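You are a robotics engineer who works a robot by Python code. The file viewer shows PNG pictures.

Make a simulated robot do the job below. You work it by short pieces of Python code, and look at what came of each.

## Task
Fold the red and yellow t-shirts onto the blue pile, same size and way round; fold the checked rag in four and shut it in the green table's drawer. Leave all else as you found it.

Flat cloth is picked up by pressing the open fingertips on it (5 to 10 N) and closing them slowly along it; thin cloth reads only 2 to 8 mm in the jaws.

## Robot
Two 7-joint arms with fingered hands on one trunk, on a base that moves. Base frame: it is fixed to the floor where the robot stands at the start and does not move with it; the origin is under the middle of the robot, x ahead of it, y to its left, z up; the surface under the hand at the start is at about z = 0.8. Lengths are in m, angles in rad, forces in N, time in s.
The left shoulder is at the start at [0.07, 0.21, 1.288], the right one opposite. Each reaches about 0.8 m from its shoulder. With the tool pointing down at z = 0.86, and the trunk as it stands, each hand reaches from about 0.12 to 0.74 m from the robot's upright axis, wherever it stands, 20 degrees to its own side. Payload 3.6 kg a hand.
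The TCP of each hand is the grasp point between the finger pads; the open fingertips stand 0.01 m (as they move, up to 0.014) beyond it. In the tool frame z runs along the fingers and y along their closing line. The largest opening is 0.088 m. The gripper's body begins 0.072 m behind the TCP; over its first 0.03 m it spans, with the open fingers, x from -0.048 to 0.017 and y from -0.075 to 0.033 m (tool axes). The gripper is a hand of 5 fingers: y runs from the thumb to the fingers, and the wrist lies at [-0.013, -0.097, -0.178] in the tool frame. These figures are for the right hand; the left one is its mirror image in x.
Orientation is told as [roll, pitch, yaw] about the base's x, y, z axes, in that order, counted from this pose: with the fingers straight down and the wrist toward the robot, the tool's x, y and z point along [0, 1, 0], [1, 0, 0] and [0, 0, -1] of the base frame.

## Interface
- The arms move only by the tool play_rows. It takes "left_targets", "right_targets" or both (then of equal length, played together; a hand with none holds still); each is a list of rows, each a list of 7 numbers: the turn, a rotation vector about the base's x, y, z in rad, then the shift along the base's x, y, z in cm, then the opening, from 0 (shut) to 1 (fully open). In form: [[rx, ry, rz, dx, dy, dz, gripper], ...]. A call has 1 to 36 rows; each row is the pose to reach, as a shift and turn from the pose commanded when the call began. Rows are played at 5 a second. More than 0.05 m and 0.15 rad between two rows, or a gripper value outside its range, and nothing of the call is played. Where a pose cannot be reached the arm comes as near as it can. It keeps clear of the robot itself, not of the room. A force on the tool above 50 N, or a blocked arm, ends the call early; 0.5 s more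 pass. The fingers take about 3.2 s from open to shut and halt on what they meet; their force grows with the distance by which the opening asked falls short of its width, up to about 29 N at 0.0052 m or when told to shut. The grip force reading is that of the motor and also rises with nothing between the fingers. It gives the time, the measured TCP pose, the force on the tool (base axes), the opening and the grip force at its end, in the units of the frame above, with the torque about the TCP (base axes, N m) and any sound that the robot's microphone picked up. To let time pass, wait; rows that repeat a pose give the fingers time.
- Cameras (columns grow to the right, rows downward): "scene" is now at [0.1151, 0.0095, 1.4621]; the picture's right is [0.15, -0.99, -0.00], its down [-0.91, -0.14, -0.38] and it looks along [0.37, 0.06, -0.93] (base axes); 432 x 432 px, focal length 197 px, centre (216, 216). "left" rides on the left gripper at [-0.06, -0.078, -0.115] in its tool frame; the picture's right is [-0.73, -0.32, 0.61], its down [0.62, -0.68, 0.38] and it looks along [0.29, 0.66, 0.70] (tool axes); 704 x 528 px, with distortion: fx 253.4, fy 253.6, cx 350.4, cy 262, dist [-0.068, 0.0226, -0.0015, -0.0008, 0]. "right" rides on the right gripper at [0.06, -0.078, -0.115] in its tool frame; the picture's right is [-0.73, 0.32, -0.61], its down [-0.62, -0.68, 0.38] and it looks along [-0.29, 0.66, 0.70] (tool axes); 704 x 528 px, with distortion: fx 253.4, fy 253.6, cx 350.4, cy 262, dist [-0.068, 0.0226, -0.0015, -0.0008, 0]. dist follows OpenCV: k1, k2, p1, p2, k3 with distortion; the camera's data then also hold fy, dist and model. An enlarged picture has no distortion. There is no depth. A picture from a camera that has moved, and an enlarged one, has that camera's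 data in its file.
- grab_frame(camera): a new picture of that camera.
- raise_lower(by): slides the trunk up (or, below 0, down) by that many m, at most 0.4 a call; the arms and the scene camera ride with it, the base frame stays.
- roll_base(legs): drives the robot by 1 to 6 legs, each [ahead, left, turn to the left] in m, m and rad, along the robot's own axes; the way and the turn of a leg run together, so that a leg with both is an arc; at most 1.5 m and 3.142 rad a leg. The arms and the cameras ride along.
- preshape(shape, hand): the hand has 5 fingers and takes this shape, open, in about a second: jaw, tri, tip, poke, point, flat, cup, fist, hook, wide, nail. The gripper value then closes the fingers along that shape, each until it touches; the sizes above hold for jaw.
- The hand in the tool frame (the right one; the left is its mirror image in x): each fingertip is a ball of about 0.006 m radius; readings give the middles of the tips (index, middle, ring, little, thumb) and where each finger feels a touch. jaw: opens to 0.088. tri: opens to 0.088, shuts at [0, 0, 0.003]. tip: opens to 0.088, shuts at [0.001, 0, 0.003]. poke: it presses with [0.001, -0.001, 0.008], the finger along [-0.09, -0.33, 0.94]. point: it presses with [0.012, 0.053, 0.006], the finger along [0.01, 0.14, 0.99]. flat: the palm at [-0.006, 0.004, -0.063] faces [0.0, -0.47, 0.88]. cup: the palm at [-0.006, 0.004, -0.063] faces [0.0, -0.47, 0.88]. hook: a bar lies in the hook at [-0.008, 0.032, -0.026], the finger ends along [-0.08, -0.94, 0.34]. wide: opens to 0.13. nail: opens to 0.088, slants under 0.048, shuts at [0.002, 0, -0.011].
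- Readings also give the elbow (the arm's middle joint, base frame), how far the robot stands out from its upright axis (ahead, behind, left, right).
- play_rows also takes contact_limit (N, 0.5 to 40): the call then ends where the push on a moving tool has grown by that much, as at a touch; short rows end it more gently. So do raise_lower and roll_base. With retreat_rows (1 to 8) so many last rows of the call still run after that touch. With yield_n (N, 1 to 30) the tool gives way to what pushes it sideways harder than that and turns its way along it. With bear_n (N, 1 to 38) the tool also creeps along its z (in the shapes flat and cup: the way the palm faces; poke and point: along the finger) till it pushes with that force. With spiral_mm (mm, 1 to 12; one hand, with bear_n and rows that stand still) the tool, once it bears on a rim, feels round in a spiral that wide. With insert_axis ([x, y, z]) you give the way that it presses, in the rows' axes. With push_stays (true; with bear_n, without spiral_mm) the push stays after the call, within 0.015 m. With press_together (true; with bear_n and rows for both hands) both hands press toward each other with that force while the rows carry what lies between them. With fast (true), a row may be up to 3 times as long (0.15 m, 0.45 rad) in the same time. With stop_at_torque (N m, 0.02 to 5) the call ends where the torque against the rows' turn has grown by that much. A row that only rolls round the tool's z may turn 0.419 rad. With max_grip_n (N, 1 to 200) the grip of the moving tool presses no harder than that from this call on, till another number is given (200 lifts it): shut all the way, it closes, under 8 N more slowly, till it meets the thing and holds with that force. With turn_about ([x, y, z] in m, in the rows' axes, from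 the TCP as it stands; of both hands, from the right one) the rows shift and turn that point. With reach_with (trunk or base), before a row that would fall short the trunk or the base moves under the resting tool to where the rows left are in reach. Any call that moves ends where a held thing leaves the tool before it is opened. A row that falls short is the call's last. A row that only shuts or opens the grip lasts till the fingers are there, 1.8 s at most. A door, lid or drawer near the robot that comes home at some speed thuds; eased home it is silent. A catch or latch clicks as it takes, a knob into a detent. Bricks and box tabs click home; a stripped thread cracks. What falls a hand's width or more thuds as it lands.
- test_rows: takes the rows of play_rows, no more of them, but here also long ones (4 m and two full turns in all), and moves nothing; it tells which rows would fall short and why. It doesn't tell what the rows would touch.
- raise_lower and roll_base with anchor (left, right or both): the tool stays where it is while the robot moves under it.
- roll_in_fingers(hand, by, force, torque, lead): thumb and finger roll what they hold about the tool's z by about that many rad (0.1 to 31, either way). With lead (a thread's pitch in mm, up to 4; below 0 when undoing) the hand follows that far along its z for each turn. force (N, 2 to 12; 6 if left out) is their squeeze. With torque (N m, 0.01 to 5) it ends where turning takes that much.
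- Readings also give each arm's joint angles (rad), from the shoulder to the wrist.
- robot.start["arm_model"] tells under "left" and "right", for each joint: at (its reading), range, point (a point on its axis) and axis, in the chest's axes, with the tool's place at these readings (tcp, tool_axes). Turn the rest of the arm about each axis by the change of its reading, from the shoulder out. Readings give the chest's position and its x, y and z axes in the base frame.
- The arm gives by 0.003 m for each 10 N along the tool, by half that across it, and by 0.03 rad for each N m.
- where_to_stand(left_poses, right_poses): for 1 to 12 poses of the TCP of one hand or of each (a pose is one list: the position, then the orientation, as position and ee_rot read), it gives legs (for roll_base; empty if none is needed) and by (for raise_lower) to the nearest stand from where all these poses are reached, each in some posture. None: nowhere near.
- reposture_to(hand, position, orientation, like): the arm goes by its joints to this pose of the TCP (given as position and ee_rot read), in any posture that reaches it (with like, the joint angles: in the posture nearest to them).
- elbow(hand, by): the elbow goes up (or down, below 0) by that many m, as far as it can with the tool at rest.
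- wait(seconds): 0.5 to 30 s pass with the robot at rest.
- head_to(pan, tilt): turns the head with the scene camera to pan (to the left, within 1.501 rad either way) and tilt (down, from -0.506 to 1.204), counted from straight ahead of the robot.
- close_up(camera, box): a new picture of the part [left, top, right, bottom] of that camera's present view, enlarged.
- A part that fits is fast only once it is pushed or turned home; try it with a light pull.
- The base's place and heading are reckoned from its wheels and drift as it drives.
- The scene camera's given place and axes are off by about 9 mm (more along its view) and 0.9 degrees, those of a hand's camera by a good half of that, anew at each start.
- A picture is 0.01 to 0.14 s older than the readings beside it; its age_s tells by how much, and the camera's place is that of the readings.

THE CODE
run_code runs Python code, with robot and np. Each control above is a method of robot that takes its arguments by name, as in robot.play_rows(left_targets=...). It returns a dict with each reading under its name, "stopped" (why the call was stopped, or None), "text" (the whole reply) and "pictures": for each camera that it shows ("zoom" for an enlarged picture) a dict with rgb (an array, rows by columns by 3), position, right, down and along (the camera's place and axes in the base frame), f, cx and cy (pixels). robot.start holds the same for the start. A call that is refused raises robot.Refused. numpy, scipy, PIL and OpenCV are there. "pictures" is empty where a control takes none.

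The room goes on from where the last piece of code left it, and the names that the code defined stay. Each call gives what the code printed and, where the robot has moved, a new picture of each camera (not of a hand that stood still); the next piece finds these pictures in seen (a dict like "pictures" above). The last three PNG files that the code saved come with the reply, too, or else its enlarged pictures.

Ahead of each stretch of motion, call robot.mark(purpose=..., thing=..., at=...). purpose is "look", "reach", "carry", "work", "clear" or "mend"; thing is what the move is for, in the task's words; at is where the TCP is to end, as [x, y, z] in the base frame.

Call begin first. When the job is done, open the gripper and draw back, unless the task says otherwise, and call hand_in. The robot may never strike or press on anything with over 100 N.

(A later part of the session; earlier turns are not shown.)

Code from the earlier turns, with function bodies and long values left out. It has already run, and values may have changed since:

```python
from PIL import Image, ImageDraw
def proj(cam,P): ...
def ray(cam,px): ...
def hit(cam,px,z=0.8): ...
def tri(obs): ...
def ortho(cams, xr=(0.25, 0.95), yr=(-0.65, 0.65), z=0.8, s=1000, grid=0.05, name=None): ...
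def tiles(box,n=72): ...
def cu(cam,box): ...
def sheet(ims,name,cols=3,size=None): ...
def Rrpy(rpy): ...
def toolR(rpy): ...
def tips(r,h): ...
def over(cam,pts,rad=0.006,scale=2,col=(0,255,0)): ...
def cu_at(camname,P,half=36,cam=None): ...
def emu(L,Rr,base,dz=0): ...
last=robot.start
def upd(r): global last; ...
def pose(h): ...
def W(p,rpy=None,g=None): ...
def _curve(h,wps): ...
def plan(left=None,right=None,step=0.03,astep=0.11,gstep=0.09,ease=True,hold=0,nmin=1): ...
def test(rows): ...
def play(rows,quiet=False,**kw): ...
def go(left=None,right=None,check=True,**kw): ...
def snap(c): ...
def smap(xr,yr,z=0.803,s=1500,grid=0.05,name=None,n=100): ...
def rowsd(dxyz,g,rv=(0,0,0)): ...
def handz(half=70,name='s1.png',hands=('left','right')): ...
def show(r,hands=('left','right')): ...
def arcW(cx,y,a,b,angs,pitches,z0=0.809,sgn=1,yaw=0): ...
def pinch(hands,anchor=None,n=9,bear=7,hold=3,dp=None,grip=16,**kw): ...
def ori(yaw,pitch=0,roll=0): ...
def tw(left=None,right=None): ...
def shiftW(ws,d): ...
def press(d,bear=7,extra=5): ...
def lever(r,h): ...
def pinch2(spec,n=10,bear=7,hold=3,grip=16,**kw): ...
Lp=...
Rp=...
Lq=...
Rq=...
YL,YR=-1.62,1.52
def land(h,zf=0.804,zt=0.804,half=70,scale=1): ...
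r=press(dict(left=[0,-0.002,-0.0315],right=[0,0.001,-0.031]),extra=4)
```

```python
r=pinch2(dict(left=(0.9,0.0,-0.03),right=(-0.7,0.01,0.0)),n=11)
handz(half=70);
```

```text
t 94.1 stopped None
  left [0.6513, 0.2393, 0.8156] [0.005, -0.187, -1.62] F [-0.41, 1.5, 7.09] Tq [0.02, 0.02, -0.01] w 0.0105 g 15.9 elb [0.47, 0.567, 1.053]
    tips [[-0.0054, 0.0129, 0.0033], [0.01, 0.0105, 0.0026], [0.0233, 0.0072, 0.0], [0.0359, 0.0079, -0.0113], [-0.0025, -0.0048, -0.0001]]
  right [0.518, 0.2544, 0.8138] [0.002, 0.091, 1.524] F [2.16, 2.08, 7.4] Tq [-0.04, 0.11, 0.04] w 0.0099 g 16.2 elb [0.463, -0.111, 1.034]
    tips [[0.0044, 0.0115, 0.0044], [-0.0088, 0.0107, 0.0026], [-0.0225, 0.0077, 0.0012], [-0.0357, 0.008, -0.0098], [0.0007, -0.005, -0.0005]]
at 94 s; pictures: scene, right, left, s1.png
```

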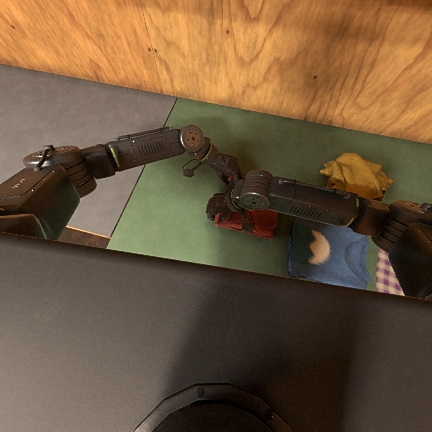

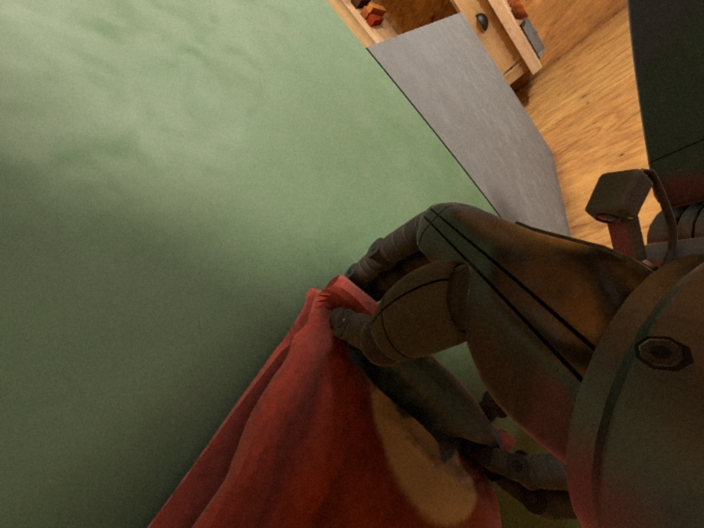

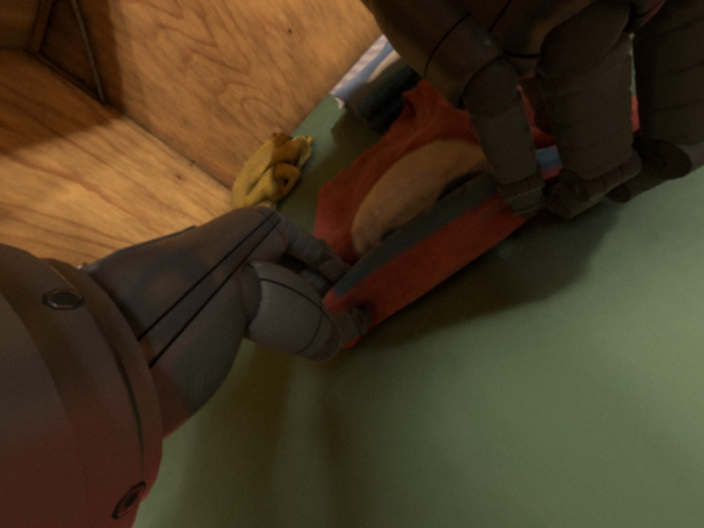

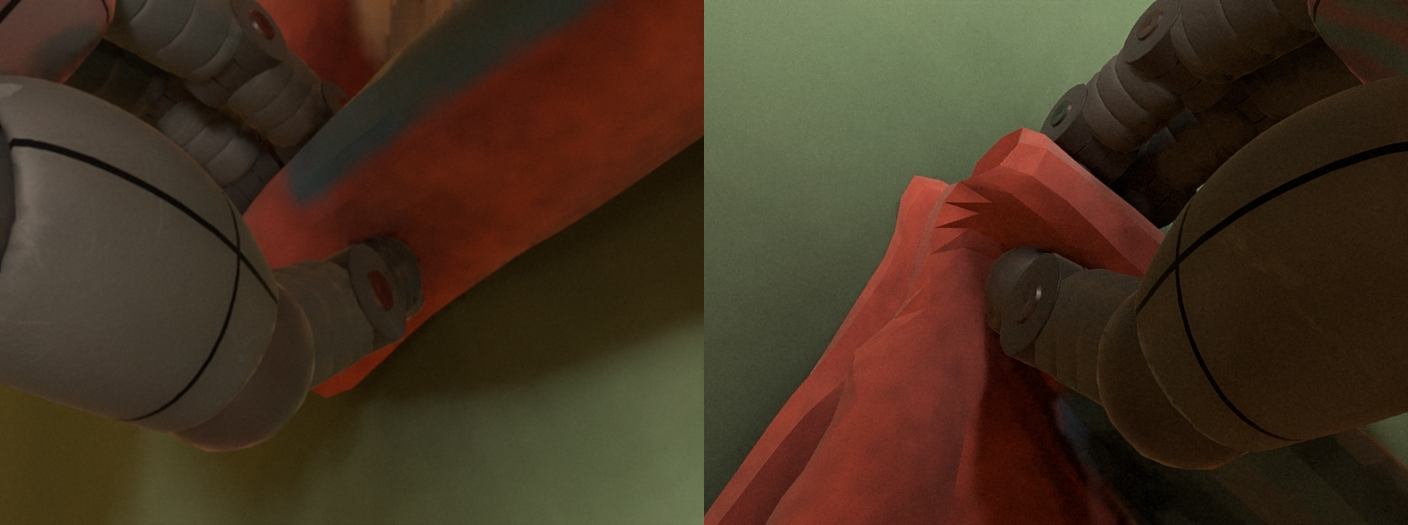

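```python
robot.mark(purpose='carry',thing='red t-shirt',at=[0.53,0.015,0.865])
off=pose('left')[0]-pose('right')[0]; off[2]=0; print(off)
def both(path,pl,pr,yl=None,yr=None,off_=None):
    o=off if off_ is None else off_
    L=[W(np.array(p)+o/2,ori(yl or YL,a)) for p,a in zip(path,pl)]
    Rr=[W(np.array(p)-o/2,ori(yr or YR,b)) for p,b in zip(path,pr)]
    return L,Rr
L,Rr=both([[0.584,0.244,0.85],[0.580,0.215,0.92],[0.574,0.165,0.98]],[-0.15,-0.08,0],[0.07,0.03,0])
r=go(L,Rr,step=0.022)
c1=cu_at('left',pose('left')[0],200)
r=upd(robot.raise_lower(by=0.10)); show(r)
a=cu_at('scene',pose('right')[0]+[0.03,0,-0.1],70)
sheet([c1,a],'s1.png',cols=2)
```

```text
[ 0.1333 -0.0151  0.    ]
t 97.8 stopped None
  left [0.6413, 0.1568, 0.9776] [-0.002, 0.0, -1.621] F [0.0, 0.1, -0.6] Tq [-0.03, 0.08, -0.06] w 0.0099 g 15.9 elb [0.534, 0.519, 1.143]
    tips [[-0.0041, 0.0115, 0.0035], [0.0088, 0.011, 0.0027], [0.0233, 0.0072, 0.0], [0.0359, 0.0079, -0.0113], [-0.0025, -0.0048, -0.0001]]
  right [0.5065, 0.1713, 0.9759] [0.007, -0.002, 1.518] F [0.6, 0.1, -0.8] Tq [0.01, 0.02, -0.02] w 0.0092 g 16.3 elb [0.442, -0.207, 1.116]
    tips [[0.0044, 0.0115, 0.0044], [-0.0088, 0.0107, 0.0026], [-0.0231, 0.0073, 0.0009], [-0.0357, 0.008, -0.0098], [0.0007, -0.005, -0.0005]]
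t 99.9 stopped None
  left [0.6416, 0.1568, 1.0767] [-0.002, 0.0, -1.621] F [0.0, -0.8, -0.9] Tq [0.06, 0.07, -0.1] w 0.0099 g 16.3 elb [0.534, 0.52, 1.246]
    tips [[-0.0041, 0.0115, 0.0035], [0.0088, 0.011, 0.0027], [0.0233, 0.0072, 0.0], [0.0359, 0.0079, -0.0113], [-0.0025, -0.0048, -0.0001]]
  right [0.5073, 0.1714, 1.0757] [0.009, -0.002, 1.518] F [0.6, -0.1, -0.8] Tq [0.06, 0.03, -0.04] w 0.0092 g 15.9 elb [0.442, -0.208, 1.219]
    tips [[0.0044, 0.0115, 0.0044], [-0.0088, 0.0107, 0.0026], [-0.0231, 0.0073, 0.0009], [-0.0357, 0.008, -0.0098], [0.0007, -0.005, -0.0005]]
at 100 s; pictures: scene, right, left, s1.png
```

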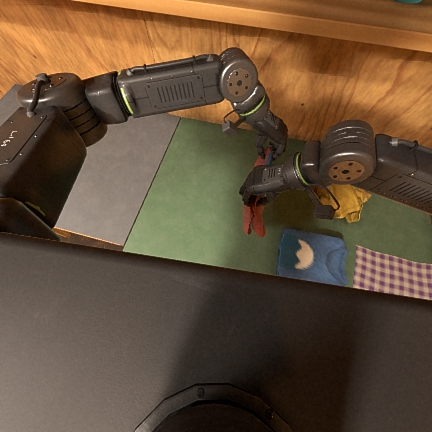

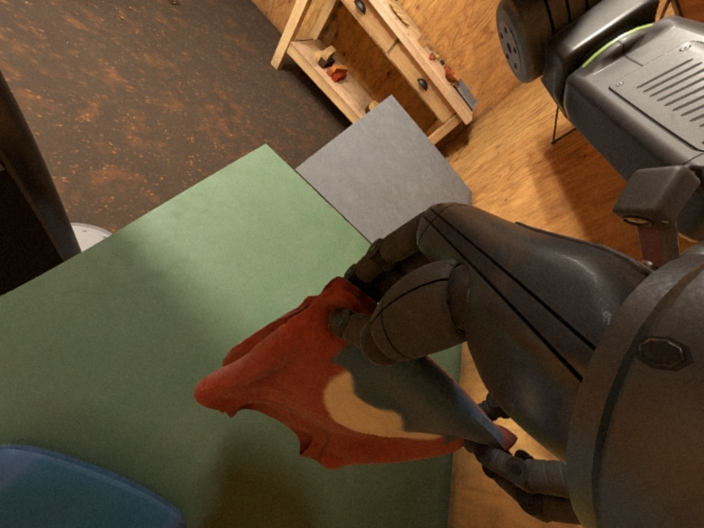

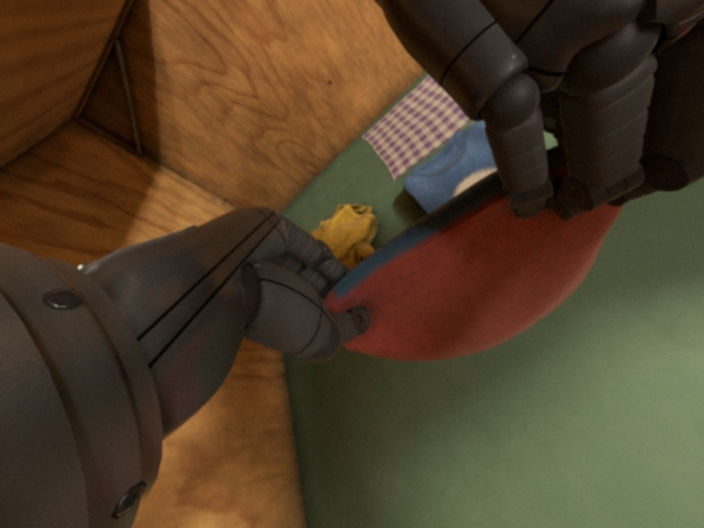

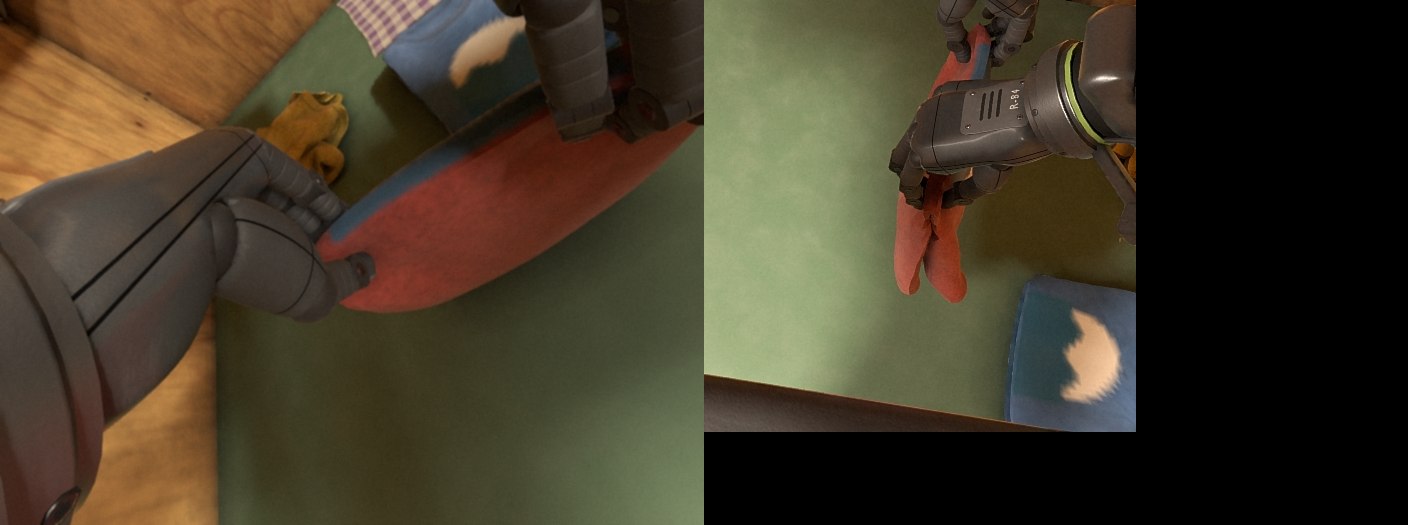

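```python
print('bottom',tri([(seen['right'],(198,398)),(a,(250,298))]))
r=upd(robot.roll_base(legs=[[-0.09,-0.115,0.0]])); show(r); print(r['robot x, y, heading'],r['stands out'],r['chest position'])
smap((0.3,0.7),(-0.3,0.2),s=1800,z=0.838,grid=0.02,name='o1.png');
```

```text
bottom (array([0.49155709, 0.11631235, 0.88195212]), [0.005959661022289932, 0.005959661022289832])
t 103.7 stopped None
  left [0.5514, 0.0419, 1.0774] [-0.002, 0.0, -1.618] F [-0.5, 0.0, 0.2] Tq [0.03, -0.01, 0.0] w 0.0099 g 15.9 elb [0.443, 0.405, 1.246]
    tips [[-0.0041, 0.0115, 0.0035], [0.0088, 0.011, 0.0027], [0.0233, 0.0072, 0.0], [0.0359, 0.0079, -0.0113], [-0.0025, -0.0048, -0.0001]]
  right [0.4168, 0.0558, 1.0757] [0.002, -0.002, 1.522] F [0.8, 0.2, -0.9] Tq [-0.01, 0.02, -0.01] w 0.0092 g 16.1 elb [0.353, -0.324, 1.219]
    tips [[0.0044, 0.0115, 0.0044], [-0.0088, 0.0107, 0.0026], [-0.0231, 0.0073, 0.0009], [-0.0357, 0.008, -0.0098], [0.0007, -0.005, -0.0005]]
[0.0872, 0.1043, 0.007] [0.53, 0.27, 0.36, 0.5] [0.0926, 0.1042, 1.3185]
at 105 s; pictures: scene, right, left, o1.png
```

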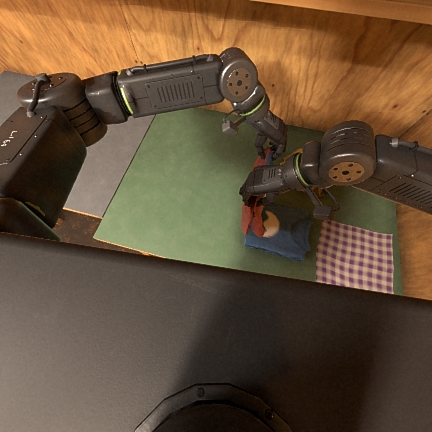

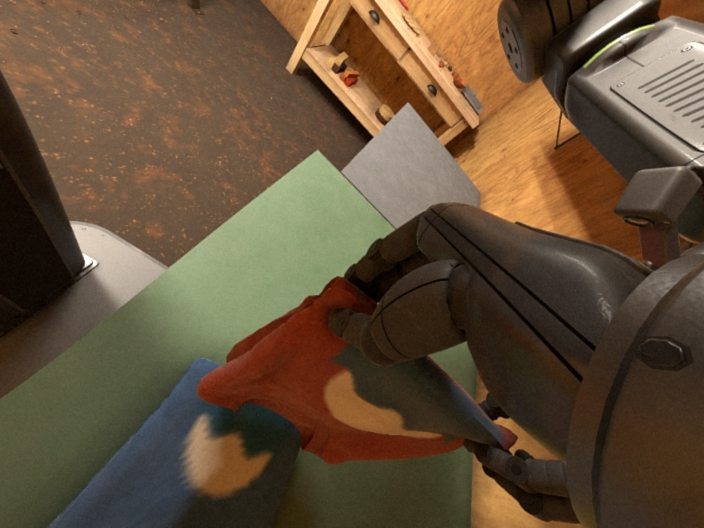

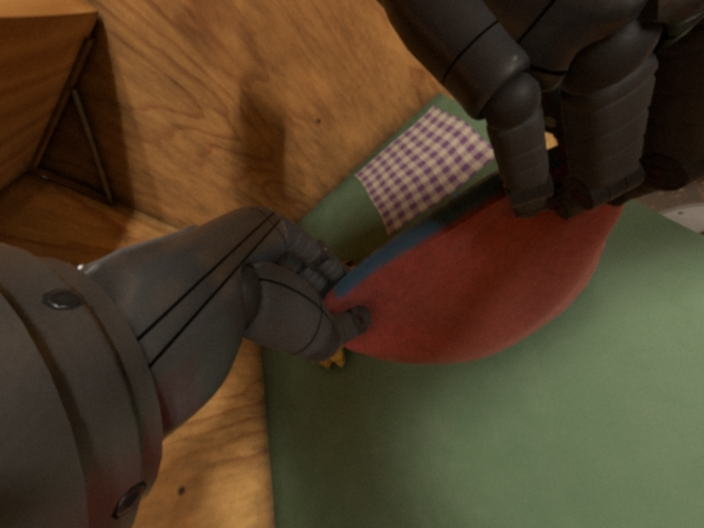

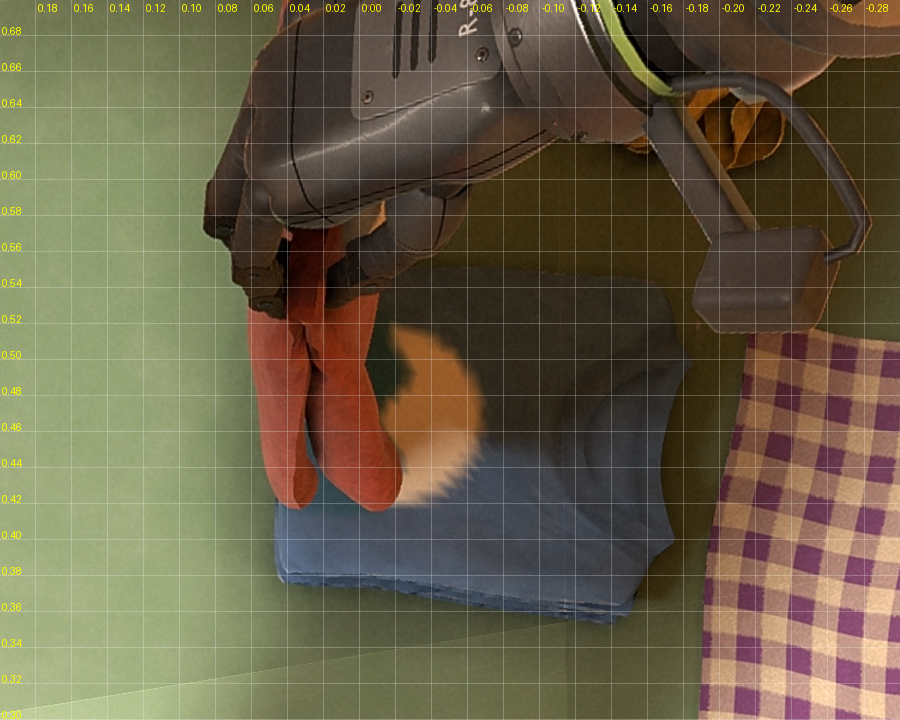

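```python
off=pose('left')[0]-pose('right')[0]; off[2]=0
path=[[0.458,-0.08,1.068],[0.443,-0.172,1.05],[0.446,-0.148,1.028],[0.450,-0.112,1.0],[0.454,-0.07,0.96],[0.459,-0.024,0.912],[0.462,0.006,0.875]]
L,Rr=both(path,[0,0,0,-0.03,-0.07,-0.11,-0.15],[0,0,0,0.02,0.04,0.06,0.08])
print(tw(L,Rr))
r=go(L[:1],Rr[:1],step=0.025); print(r['stands out'],r['right_joint angles'])
```

```text
every row is in reach
t 107.7 stopped None
  left [0.5253, -0.0873, 1.0679] [-0.002, 0.002, -1.618] F [-0.5, 0.3, -0.4] Tq [-0.06, 0.04, -0.03] w 0.0099 g 16.3 elb [0.455, 0.291, 1.244]
    tips [[-0.0041, 0.0115, 0.0035], [0.0088, 0.011, 0.0027], [0.0233, 0.0072, 0.0], [0.0359, 0.0079, -0.0113], [-0.0025, -0.0048, -0.0001]]
  right [0.3907, -0.0728, 1.068] [0.002, -0.004, 1.522] F [0.7, 0.2, -0.5] Tq [0.0, 0.05, -0.01] w 0.0092 g 15.8 elb [0.226, -0.404, 1.284]
    tips [[0.0044, 0.0115, 0.0044], [-0.0088, 0.0107, 0.0026], [-0.0231, 0.0073, 0.0009], [-0.0357, 0.008, -0.0098], [0.0007, -0.005, -0.0005]]
[0.5, 0.27, 0.27, 0.58] [0.93, 1.424, -1.21, 2.463, 1.662, -0.911, -0.62]
at 108 s; pictures: scene, right, left
```

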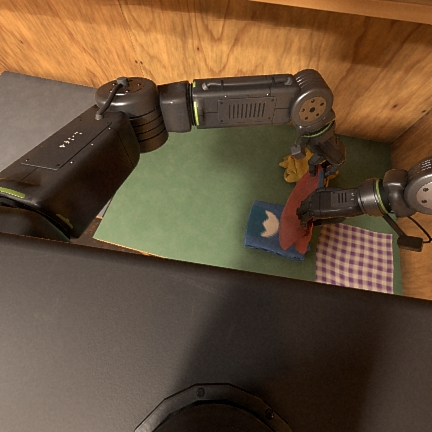

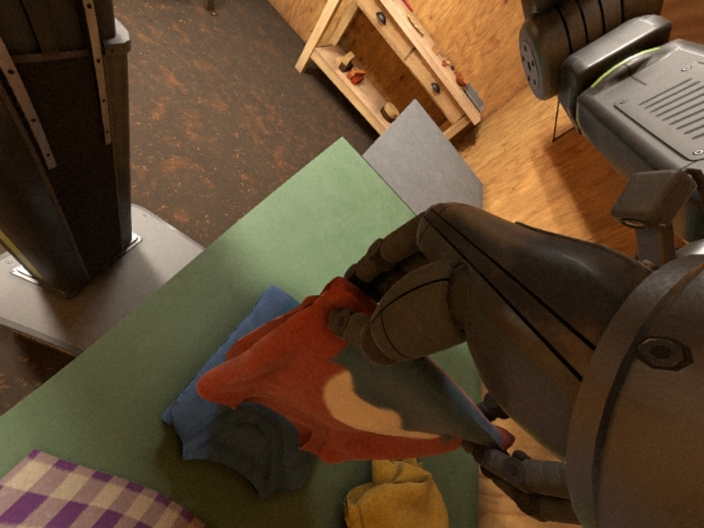

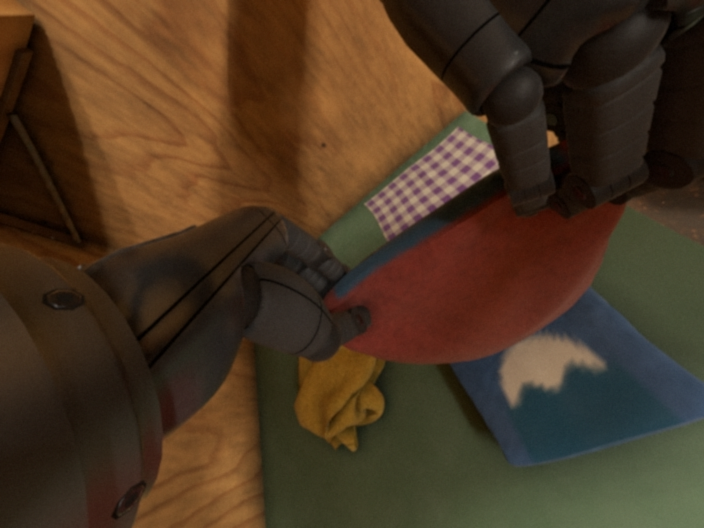

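```python
import glob
fs=sorted(glob.glob('*left*.png')); print(fs[-6:])
im=Image.open(fs[-1]); print(im.info)
```

```text
[]
Traceback (most recent call last):
  File "code44", line 4, in <module>
    im=Image.open(fs[-1]); print(im.info)
                  ~~^^^^
IndexError: list index out of range
at 108 s; pictures: none, as the robot has not moved
```

```python
def camat(h,p,e):
    c=dict(seen[h]); p0,e0=pose(h); D=Rrpy(e)@Rrpy(e0).T
    c['position']=np.array(p)+D@(np.array(c['position'])-p0)
    for k in('right','down','along'): c[k]=D@np.array(c[k])
    return c
cA=camat('left',[0.6416,0.1568,1.0767],[-0.002,0,-1.621]); cB=camat('left',[0.5514,0.0419,1.0774],[-0.002,0,-1.618]); cC=seen['left']
cD=camat('left',[0.6525,0.2591,0.8476],[0.002,-0.154,-1.618]); cE=camat('left',[0.6354,0.0645,0.8854],[0,0.002,-1.641])
print(tri([(cA,(329,82)),(cB,(318,121)),(cC,(324,145))]))
print(tri([(cA,(329,82)),(cB,(318,121)),(cC,(324,145)),(cD,(292,35)),(cE,(268,7))]))
print('table edge',[np.round(hit(cC,p,0.8),3) for p in[(466,114),(400,172),(330,233)]])
print('rag',[np.round(hit(cC,p,0.802),3) for p in[(459,128),(365,204),(388,240)]])
```

```text
(array([ 0.4830463 , -0.49899816,  0.96412168]), [0.001360666677396366, 0.0004016788417775398, 0.0017584185486700136])
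(array([ 0.48273072, -0.5032569 ,  0.96238898]), [0.0015470834809530897, 0.0006695128138756131, 0.0016711918944747643, 0.00025098263756002655, 0.000514488094359808])
table edge [array([ 0.228, -0.462,  0.8  ]), array([ 0.402, -0.477,  0.8  ]), array([ 0.621, -0.497,  0.8  ])]
rag [array([ 0.262, -0.444,  0.802]), array([ 0.508, -0.48 ,  0.802]), array([ 0.517, -0.347,  0.802])]
at 108 s; pictures: none, as the robot has not moved
```

```python
path=[[0.445,-0.162,1.05],[0.447,-0.143,1.027],[0.450,-0.110,1.0],[0.454,-0.07,0.96],[0.459,-0.024,0.912],[0.462,0.006,0.875]]
PL=[-0.3,-0.3,-0.28,-0.25,-0.22,-0.19]; PR=[0.3,0.3,0.27,0.22,0.16,0.11]
L,Rr=both(path,PL,PR)
for d in [(0,0.05,0),(0.02,0.05,0),(-0.02,0.05,0)]:
    print(d,tw(shiftW(L,d),shiftW(Rr,d)))
r=upd(robot.roll_base(legs=[[0.0,0.05,0.0]],anchor='both')); show(r); print(r['robot x, y, heading'],r['stands out'],r['right_joint angles'])
print(tw(L,Rr))
```

```text
(0, 0.05, 0) every row is in reach
(0.02, 0.05, 0) every row is in reach
(-0.02, 0.05, 0) every row is in reach
t 111.0 stopped None
  left [0.5255, -0.0873, 1.0671] [-0.002, 0.002, -1.618] F [0.6, -0.3, -0.3] Tq [0.01, 0.18, -0.11] w 0.0099 g 16.2 elb [0.446, 0.289, 1.245]
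    tips [[-0.0041, 0.0115, 0.0035], [0.0088, 0.011, 0.0027], [0.0233, 0.0072, 0.0], [0.0359, 0.0079, -0.0113], [-0.0025, -0.0048, -0.0001]]
  right [0.391, -0.0738, 1.0676] [0.003, -0.004, 1.522] F [0.8, 0.2, -0.7] Tq [0.0, 0.07, -0.02] w 0.0092 g 16.2 elb [0.187, -0.362, 1.313]
    tips [[0.0044, 0.0115, 0.0044], [-0.0088, 0.0107, 0.0026], [-0.0231, 0.0073, 0.0009], [-0.0357, 0.008, -0.0098], [0.0007, -0.005, -0.0005]]
[0.0873, 0.1581, 0.006] [0.5, 0.27, 0.27, 0.59] [0.901, 1.585, -1.199, 2.396, 1.861, -0.899, -0.904]
every row is in reach
at 111 s; pictures: scene
```

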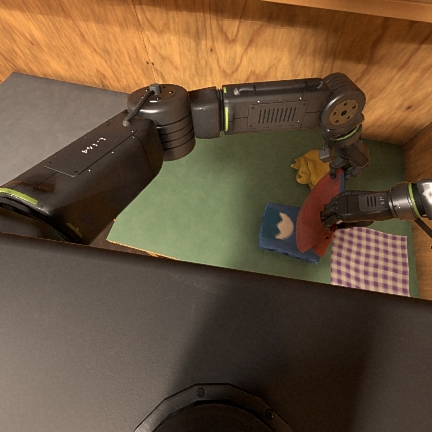

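```python
r=go(L[:4],Rr[:4],step=0.018,hold=1); print(r['stands out'])
smap((0.3,0.7),(-0.3,0.2),s=1800,z=0.85,grid=0.02,name='o1.png');
```

```text
t 115.6 stopped None
  left [0.5212, -0.0759, 0.9599] [-0.002, -0.257, -1.616] F [-0.6, -0.7, 0.5] Tq [0.11, 0.0, -0.02] w 0.0095 g 16.4 elb [0.423, 0.326, 1.169]
    tips [[-0.0039, 0.0138, 0.0039], [0.0101, 0.011, 0.0028], [0.0232, 0.0065, 0.001], [0.0368, 0.0073, -0.0108], [-0.0021, -0.0041, 0.0004]]
  right [0.3866, -0.0621, 0.9606] [-0.002, 0.223, 1.524] F [1.0, 0.6, -0.6] Tq [-0.05, 0.06, 0.02] w 0.0082 g 16.2 elb [0.235, -0.345, 1.247]
    tips [[0.0051, 0.0108, 0.0048], [-0.0085, 0.0098, 0.003], [-0.0241, 0.0059, 0.0009], [-0.0353, 0.0063, -0.0112], [0.0012, -0.0063, 0.0011]]
[0.5, 0.27, 0.27, 0.57]
at 116 s; pictures: scene, right, left, o1.png
```

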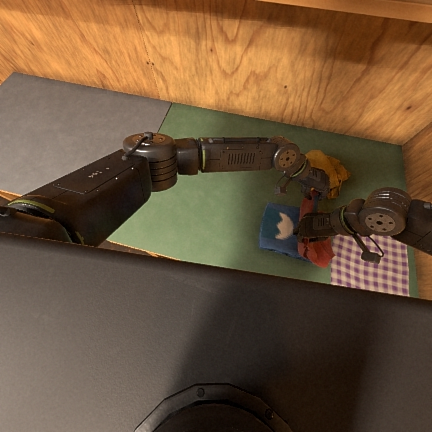

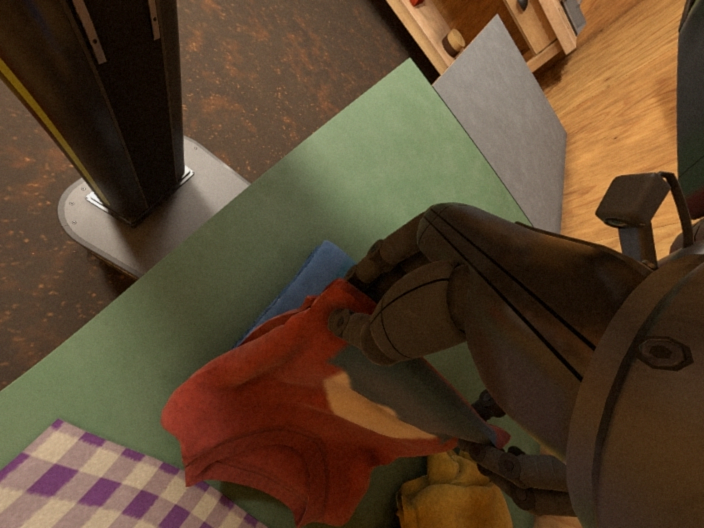

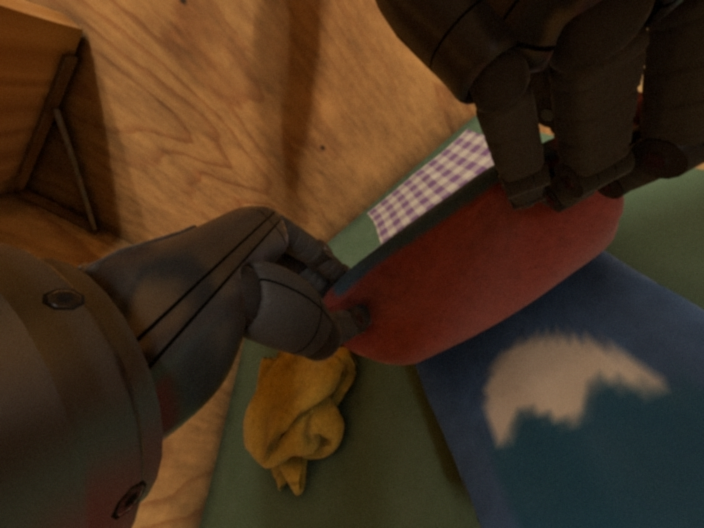

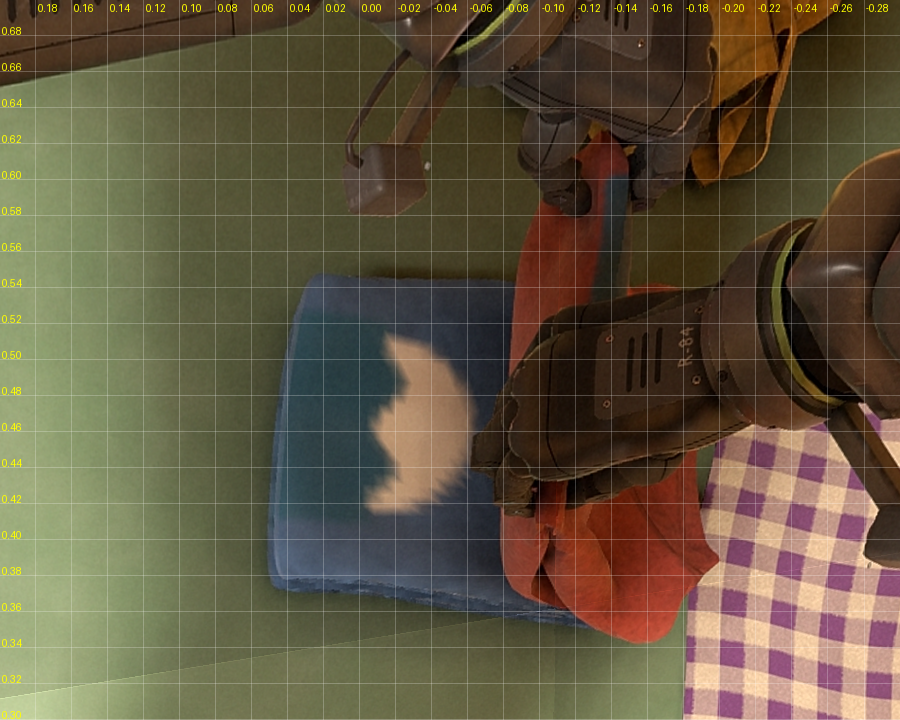

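```python
L,Rr=both([[0.459,-0.022,0.918],[0.462,0.008,0.882]],[-0.22,-0.2],[0.16,0.11])
r=go(L,Rr,step=0.015,hold=1)
smap((0.3,0.7),(-0.3,0.2),s=1800,z=0.85,grid=0.02,name='o1.png');
handz(half=130);
```

```text
t 118.3 stopped None
  left [0.5292, 0.0015, 0.8825] [0.002, -0.194, -1.627] F [0.2, -1.0, -0.1] Tq [0.09, 0.12, -0.11] w 0.0095 g 16.1 elb [0.406, 0.369, 1.137]
    tips [[-0.0039, 0.0138, 0.0039], [0.0101, 0.011, 0.0028], [0.0232, 0.0065, 0.001], [0.0368, 0.0073, -0.0108], [-0.0021, -0.0041, 0.0004]]
  right [0.3946, 0.0157, 0.8817] [0.002, 0.11, 1.517] F [0.8, -0.3, 0.1] Tq [0.01, 0.01, 0.02] w 0.0041 g 15.8 elb [0.269, -0.302, 1.171]
    tips [[0.0055, 0.0112, 0.0035], [-0.0102, 0.0088, 0.0037], [-0.0241, 0.0059, 0.0009], [-0.0363, 0.005, -0.0099], [0.0027, -0.0054, 0.0013]]
at 118 s; pictures: scene, right, left, o1.png, s1.png
```

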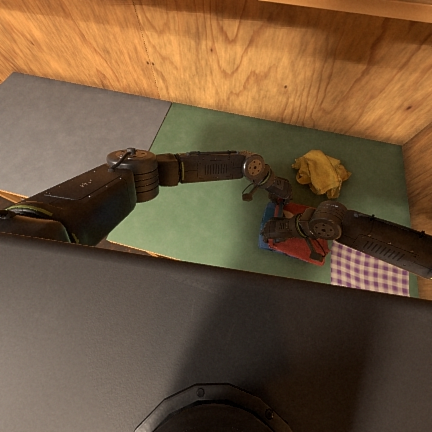

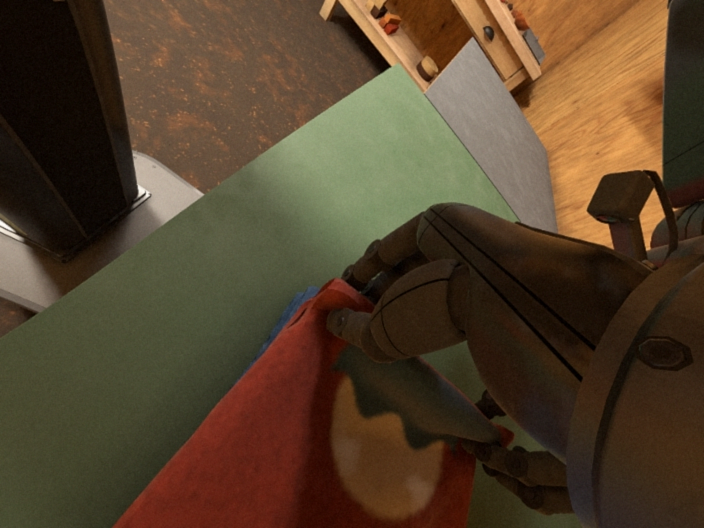

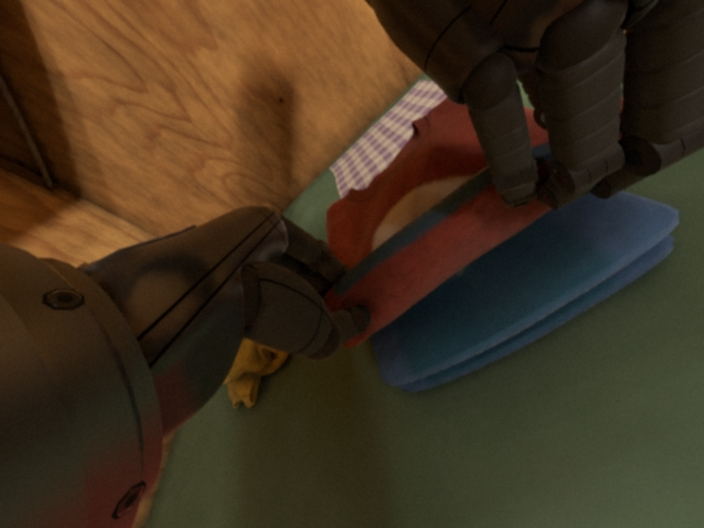

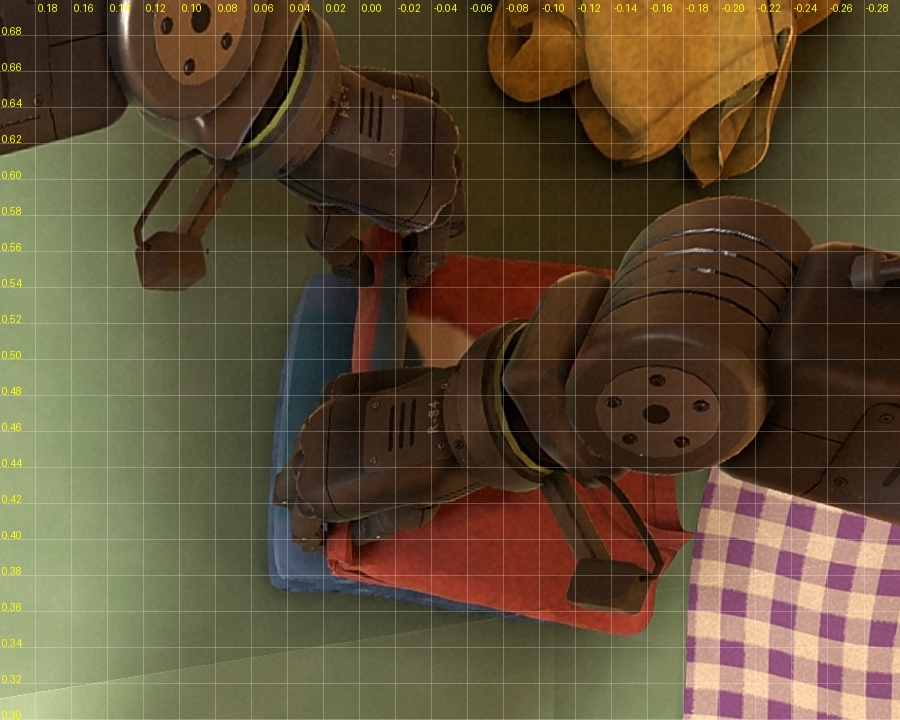

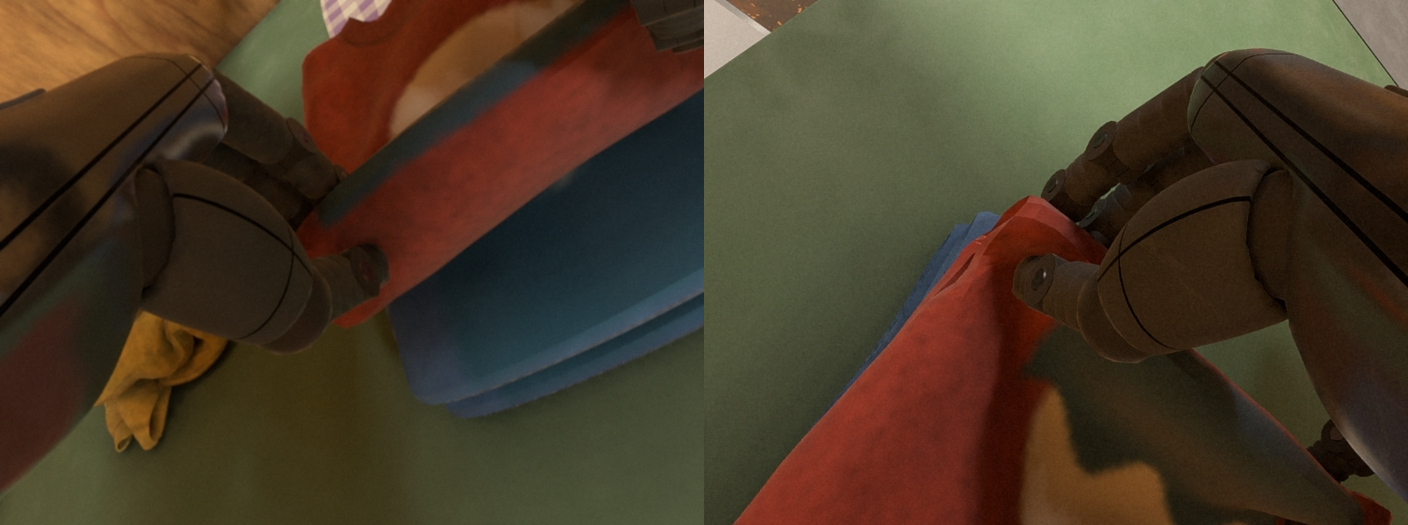

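```python
path=[[0.463,0.021,0.868],[0.463,0.024,0.868],[0.464,0.033,0.869],[0.465,0.055,0.876],[0.468,0.075,0.915]]
L,Rr=both(path,[-0.22,-0.22,-0.2,-0.15,-0.05],[0.14,0.14,0.12,0.08,0.0])
gs=[0,0.2,0.38,0.45,0.55]
L=[(p,e,g) for (p,e,_),g in zip(L,gs)]; Rr=[(p,e,g) for (p,e,_),g in zip(Rr,gs)]
r=go(L,Rr,step=0.012,gstep=0.05)
smap((0.3,0.7),(-0.3,0.2),s=1800,z=0.855,grid=0.02,name='o1.png');
handz(half=130);
```

```text
t 123.0 stopped None
  left [0.5353, 0.0683, 0.9147] [0.002, -0.051, -1.614] F [0.9, 0.2, 0.3] Tq [-0.03, 0.12, -0.06] w 0.0479 g 0.0 elb [0.423, 0.424, 1.176]
    tips [[-0.0048, 0.0299, 0.0042], [0.0103, 0.0297, 0.0034], [0.0233, 0.0302, -0.0001], [0.0362, 0.0323, -0.0096], [-0.0002, -0.0302, 0.0016]]
  right [0.4008, 0.0818, 0.9158] [0.002, 0.0, 1.517] F [0.2, 0.2, -0.8] Tq [0.05, -0.01, -0.03] w 0.0479 g 0.0 elb [0.292, -0.278, 1.153]
    tips [[0.0047, 0.0309, 0.0027], [-0.0085, 0.0299, 0.0035], [-0.0234, 0.0309, 0.0004], [-0.0365, 0.0319, -0.0101], [-0.0005, -0.0316, 0.0032]]
at 123 s; pictures: scene, right, left, o1.png, s1.png
```

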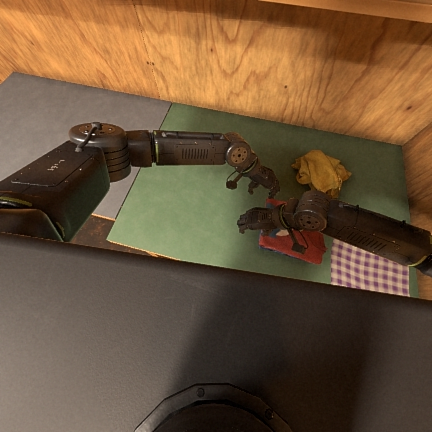

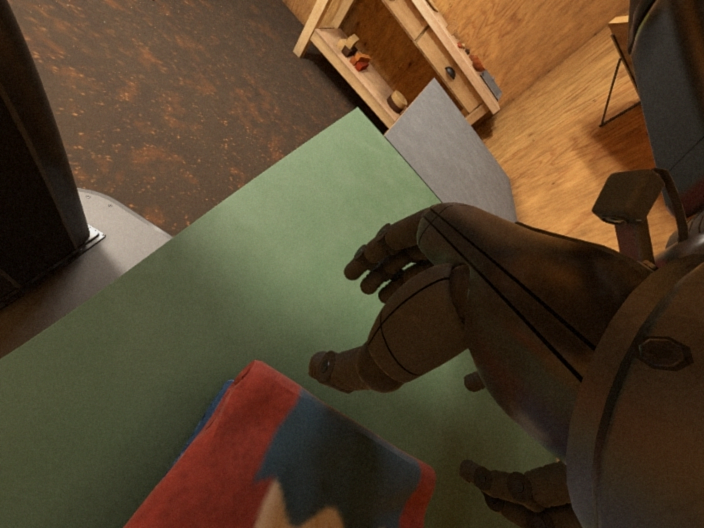

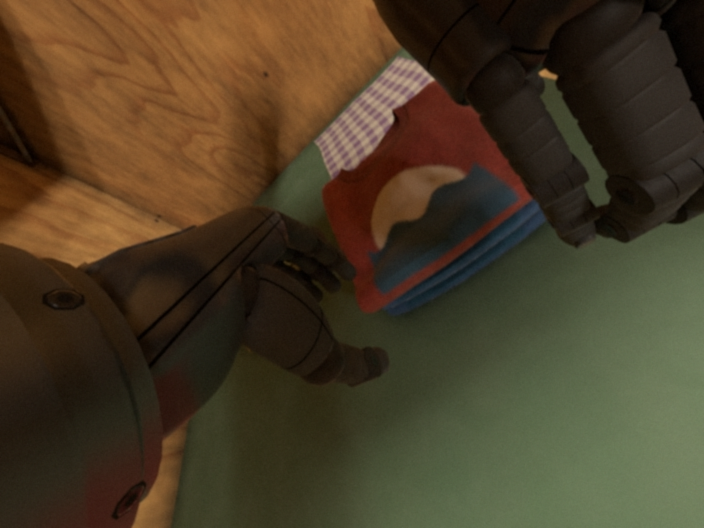

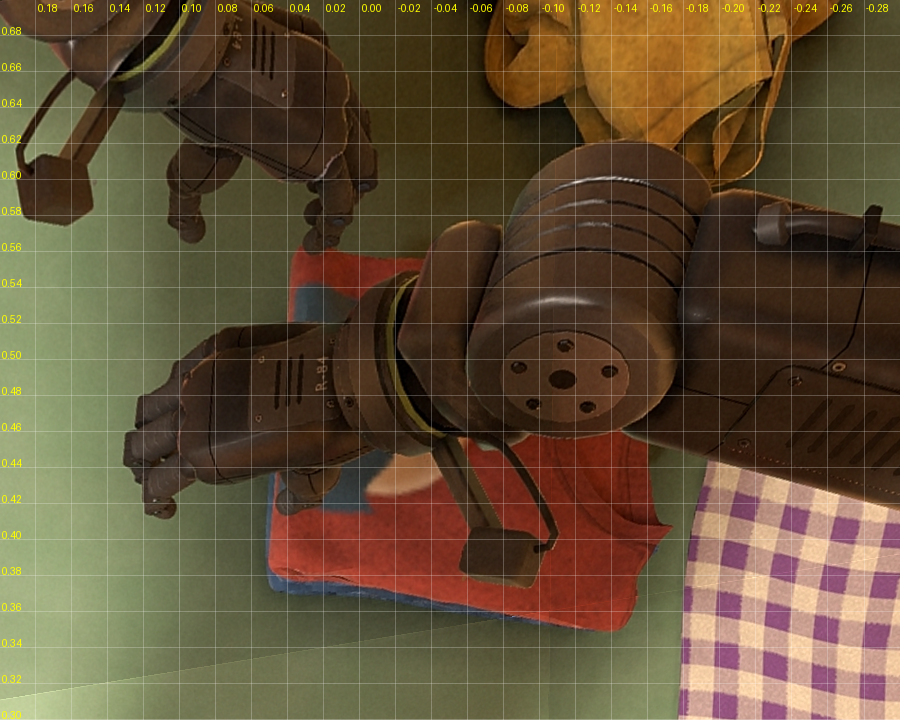

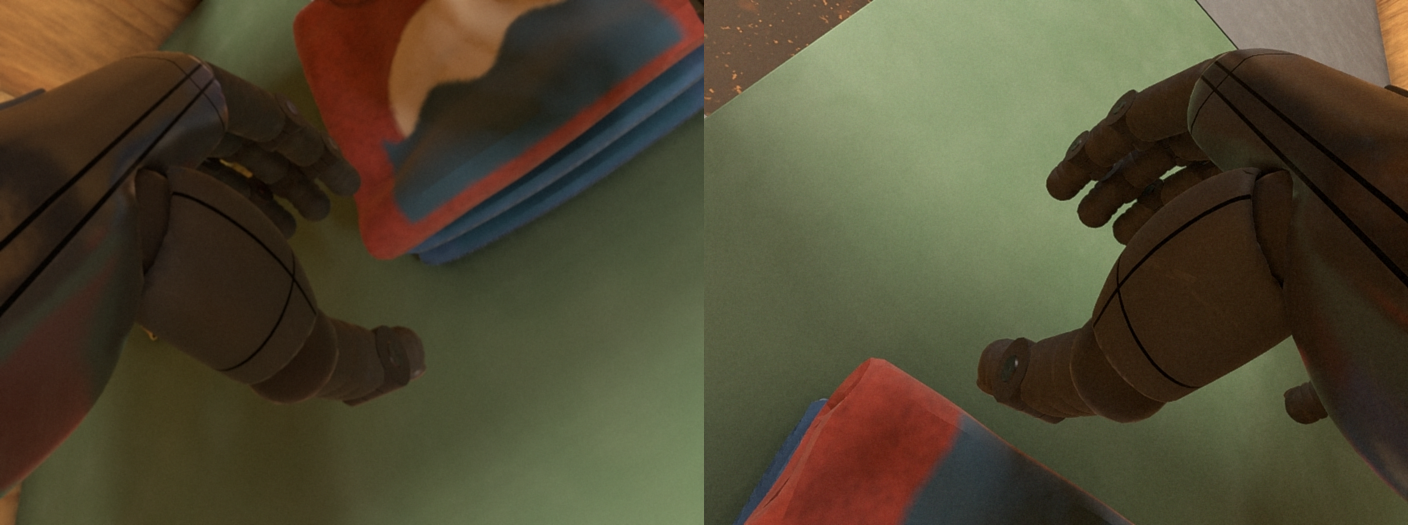

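```python
a=cu('scene',[287,138,357,208])
b=cu('scene',[305,160,345,200]); c=cu('scene',[288,150,328,190]); d=cu('scene',[315,150,355,190])
Image.fromarray(a['rgb']).resize((1296,1296),Image.LANCZOS).save('s1.png')
sheet([b,c,d],'s2.png',size=1.2)
Y0=a
```

```text
at 123 s; pictures: s1.png, s2.png
```

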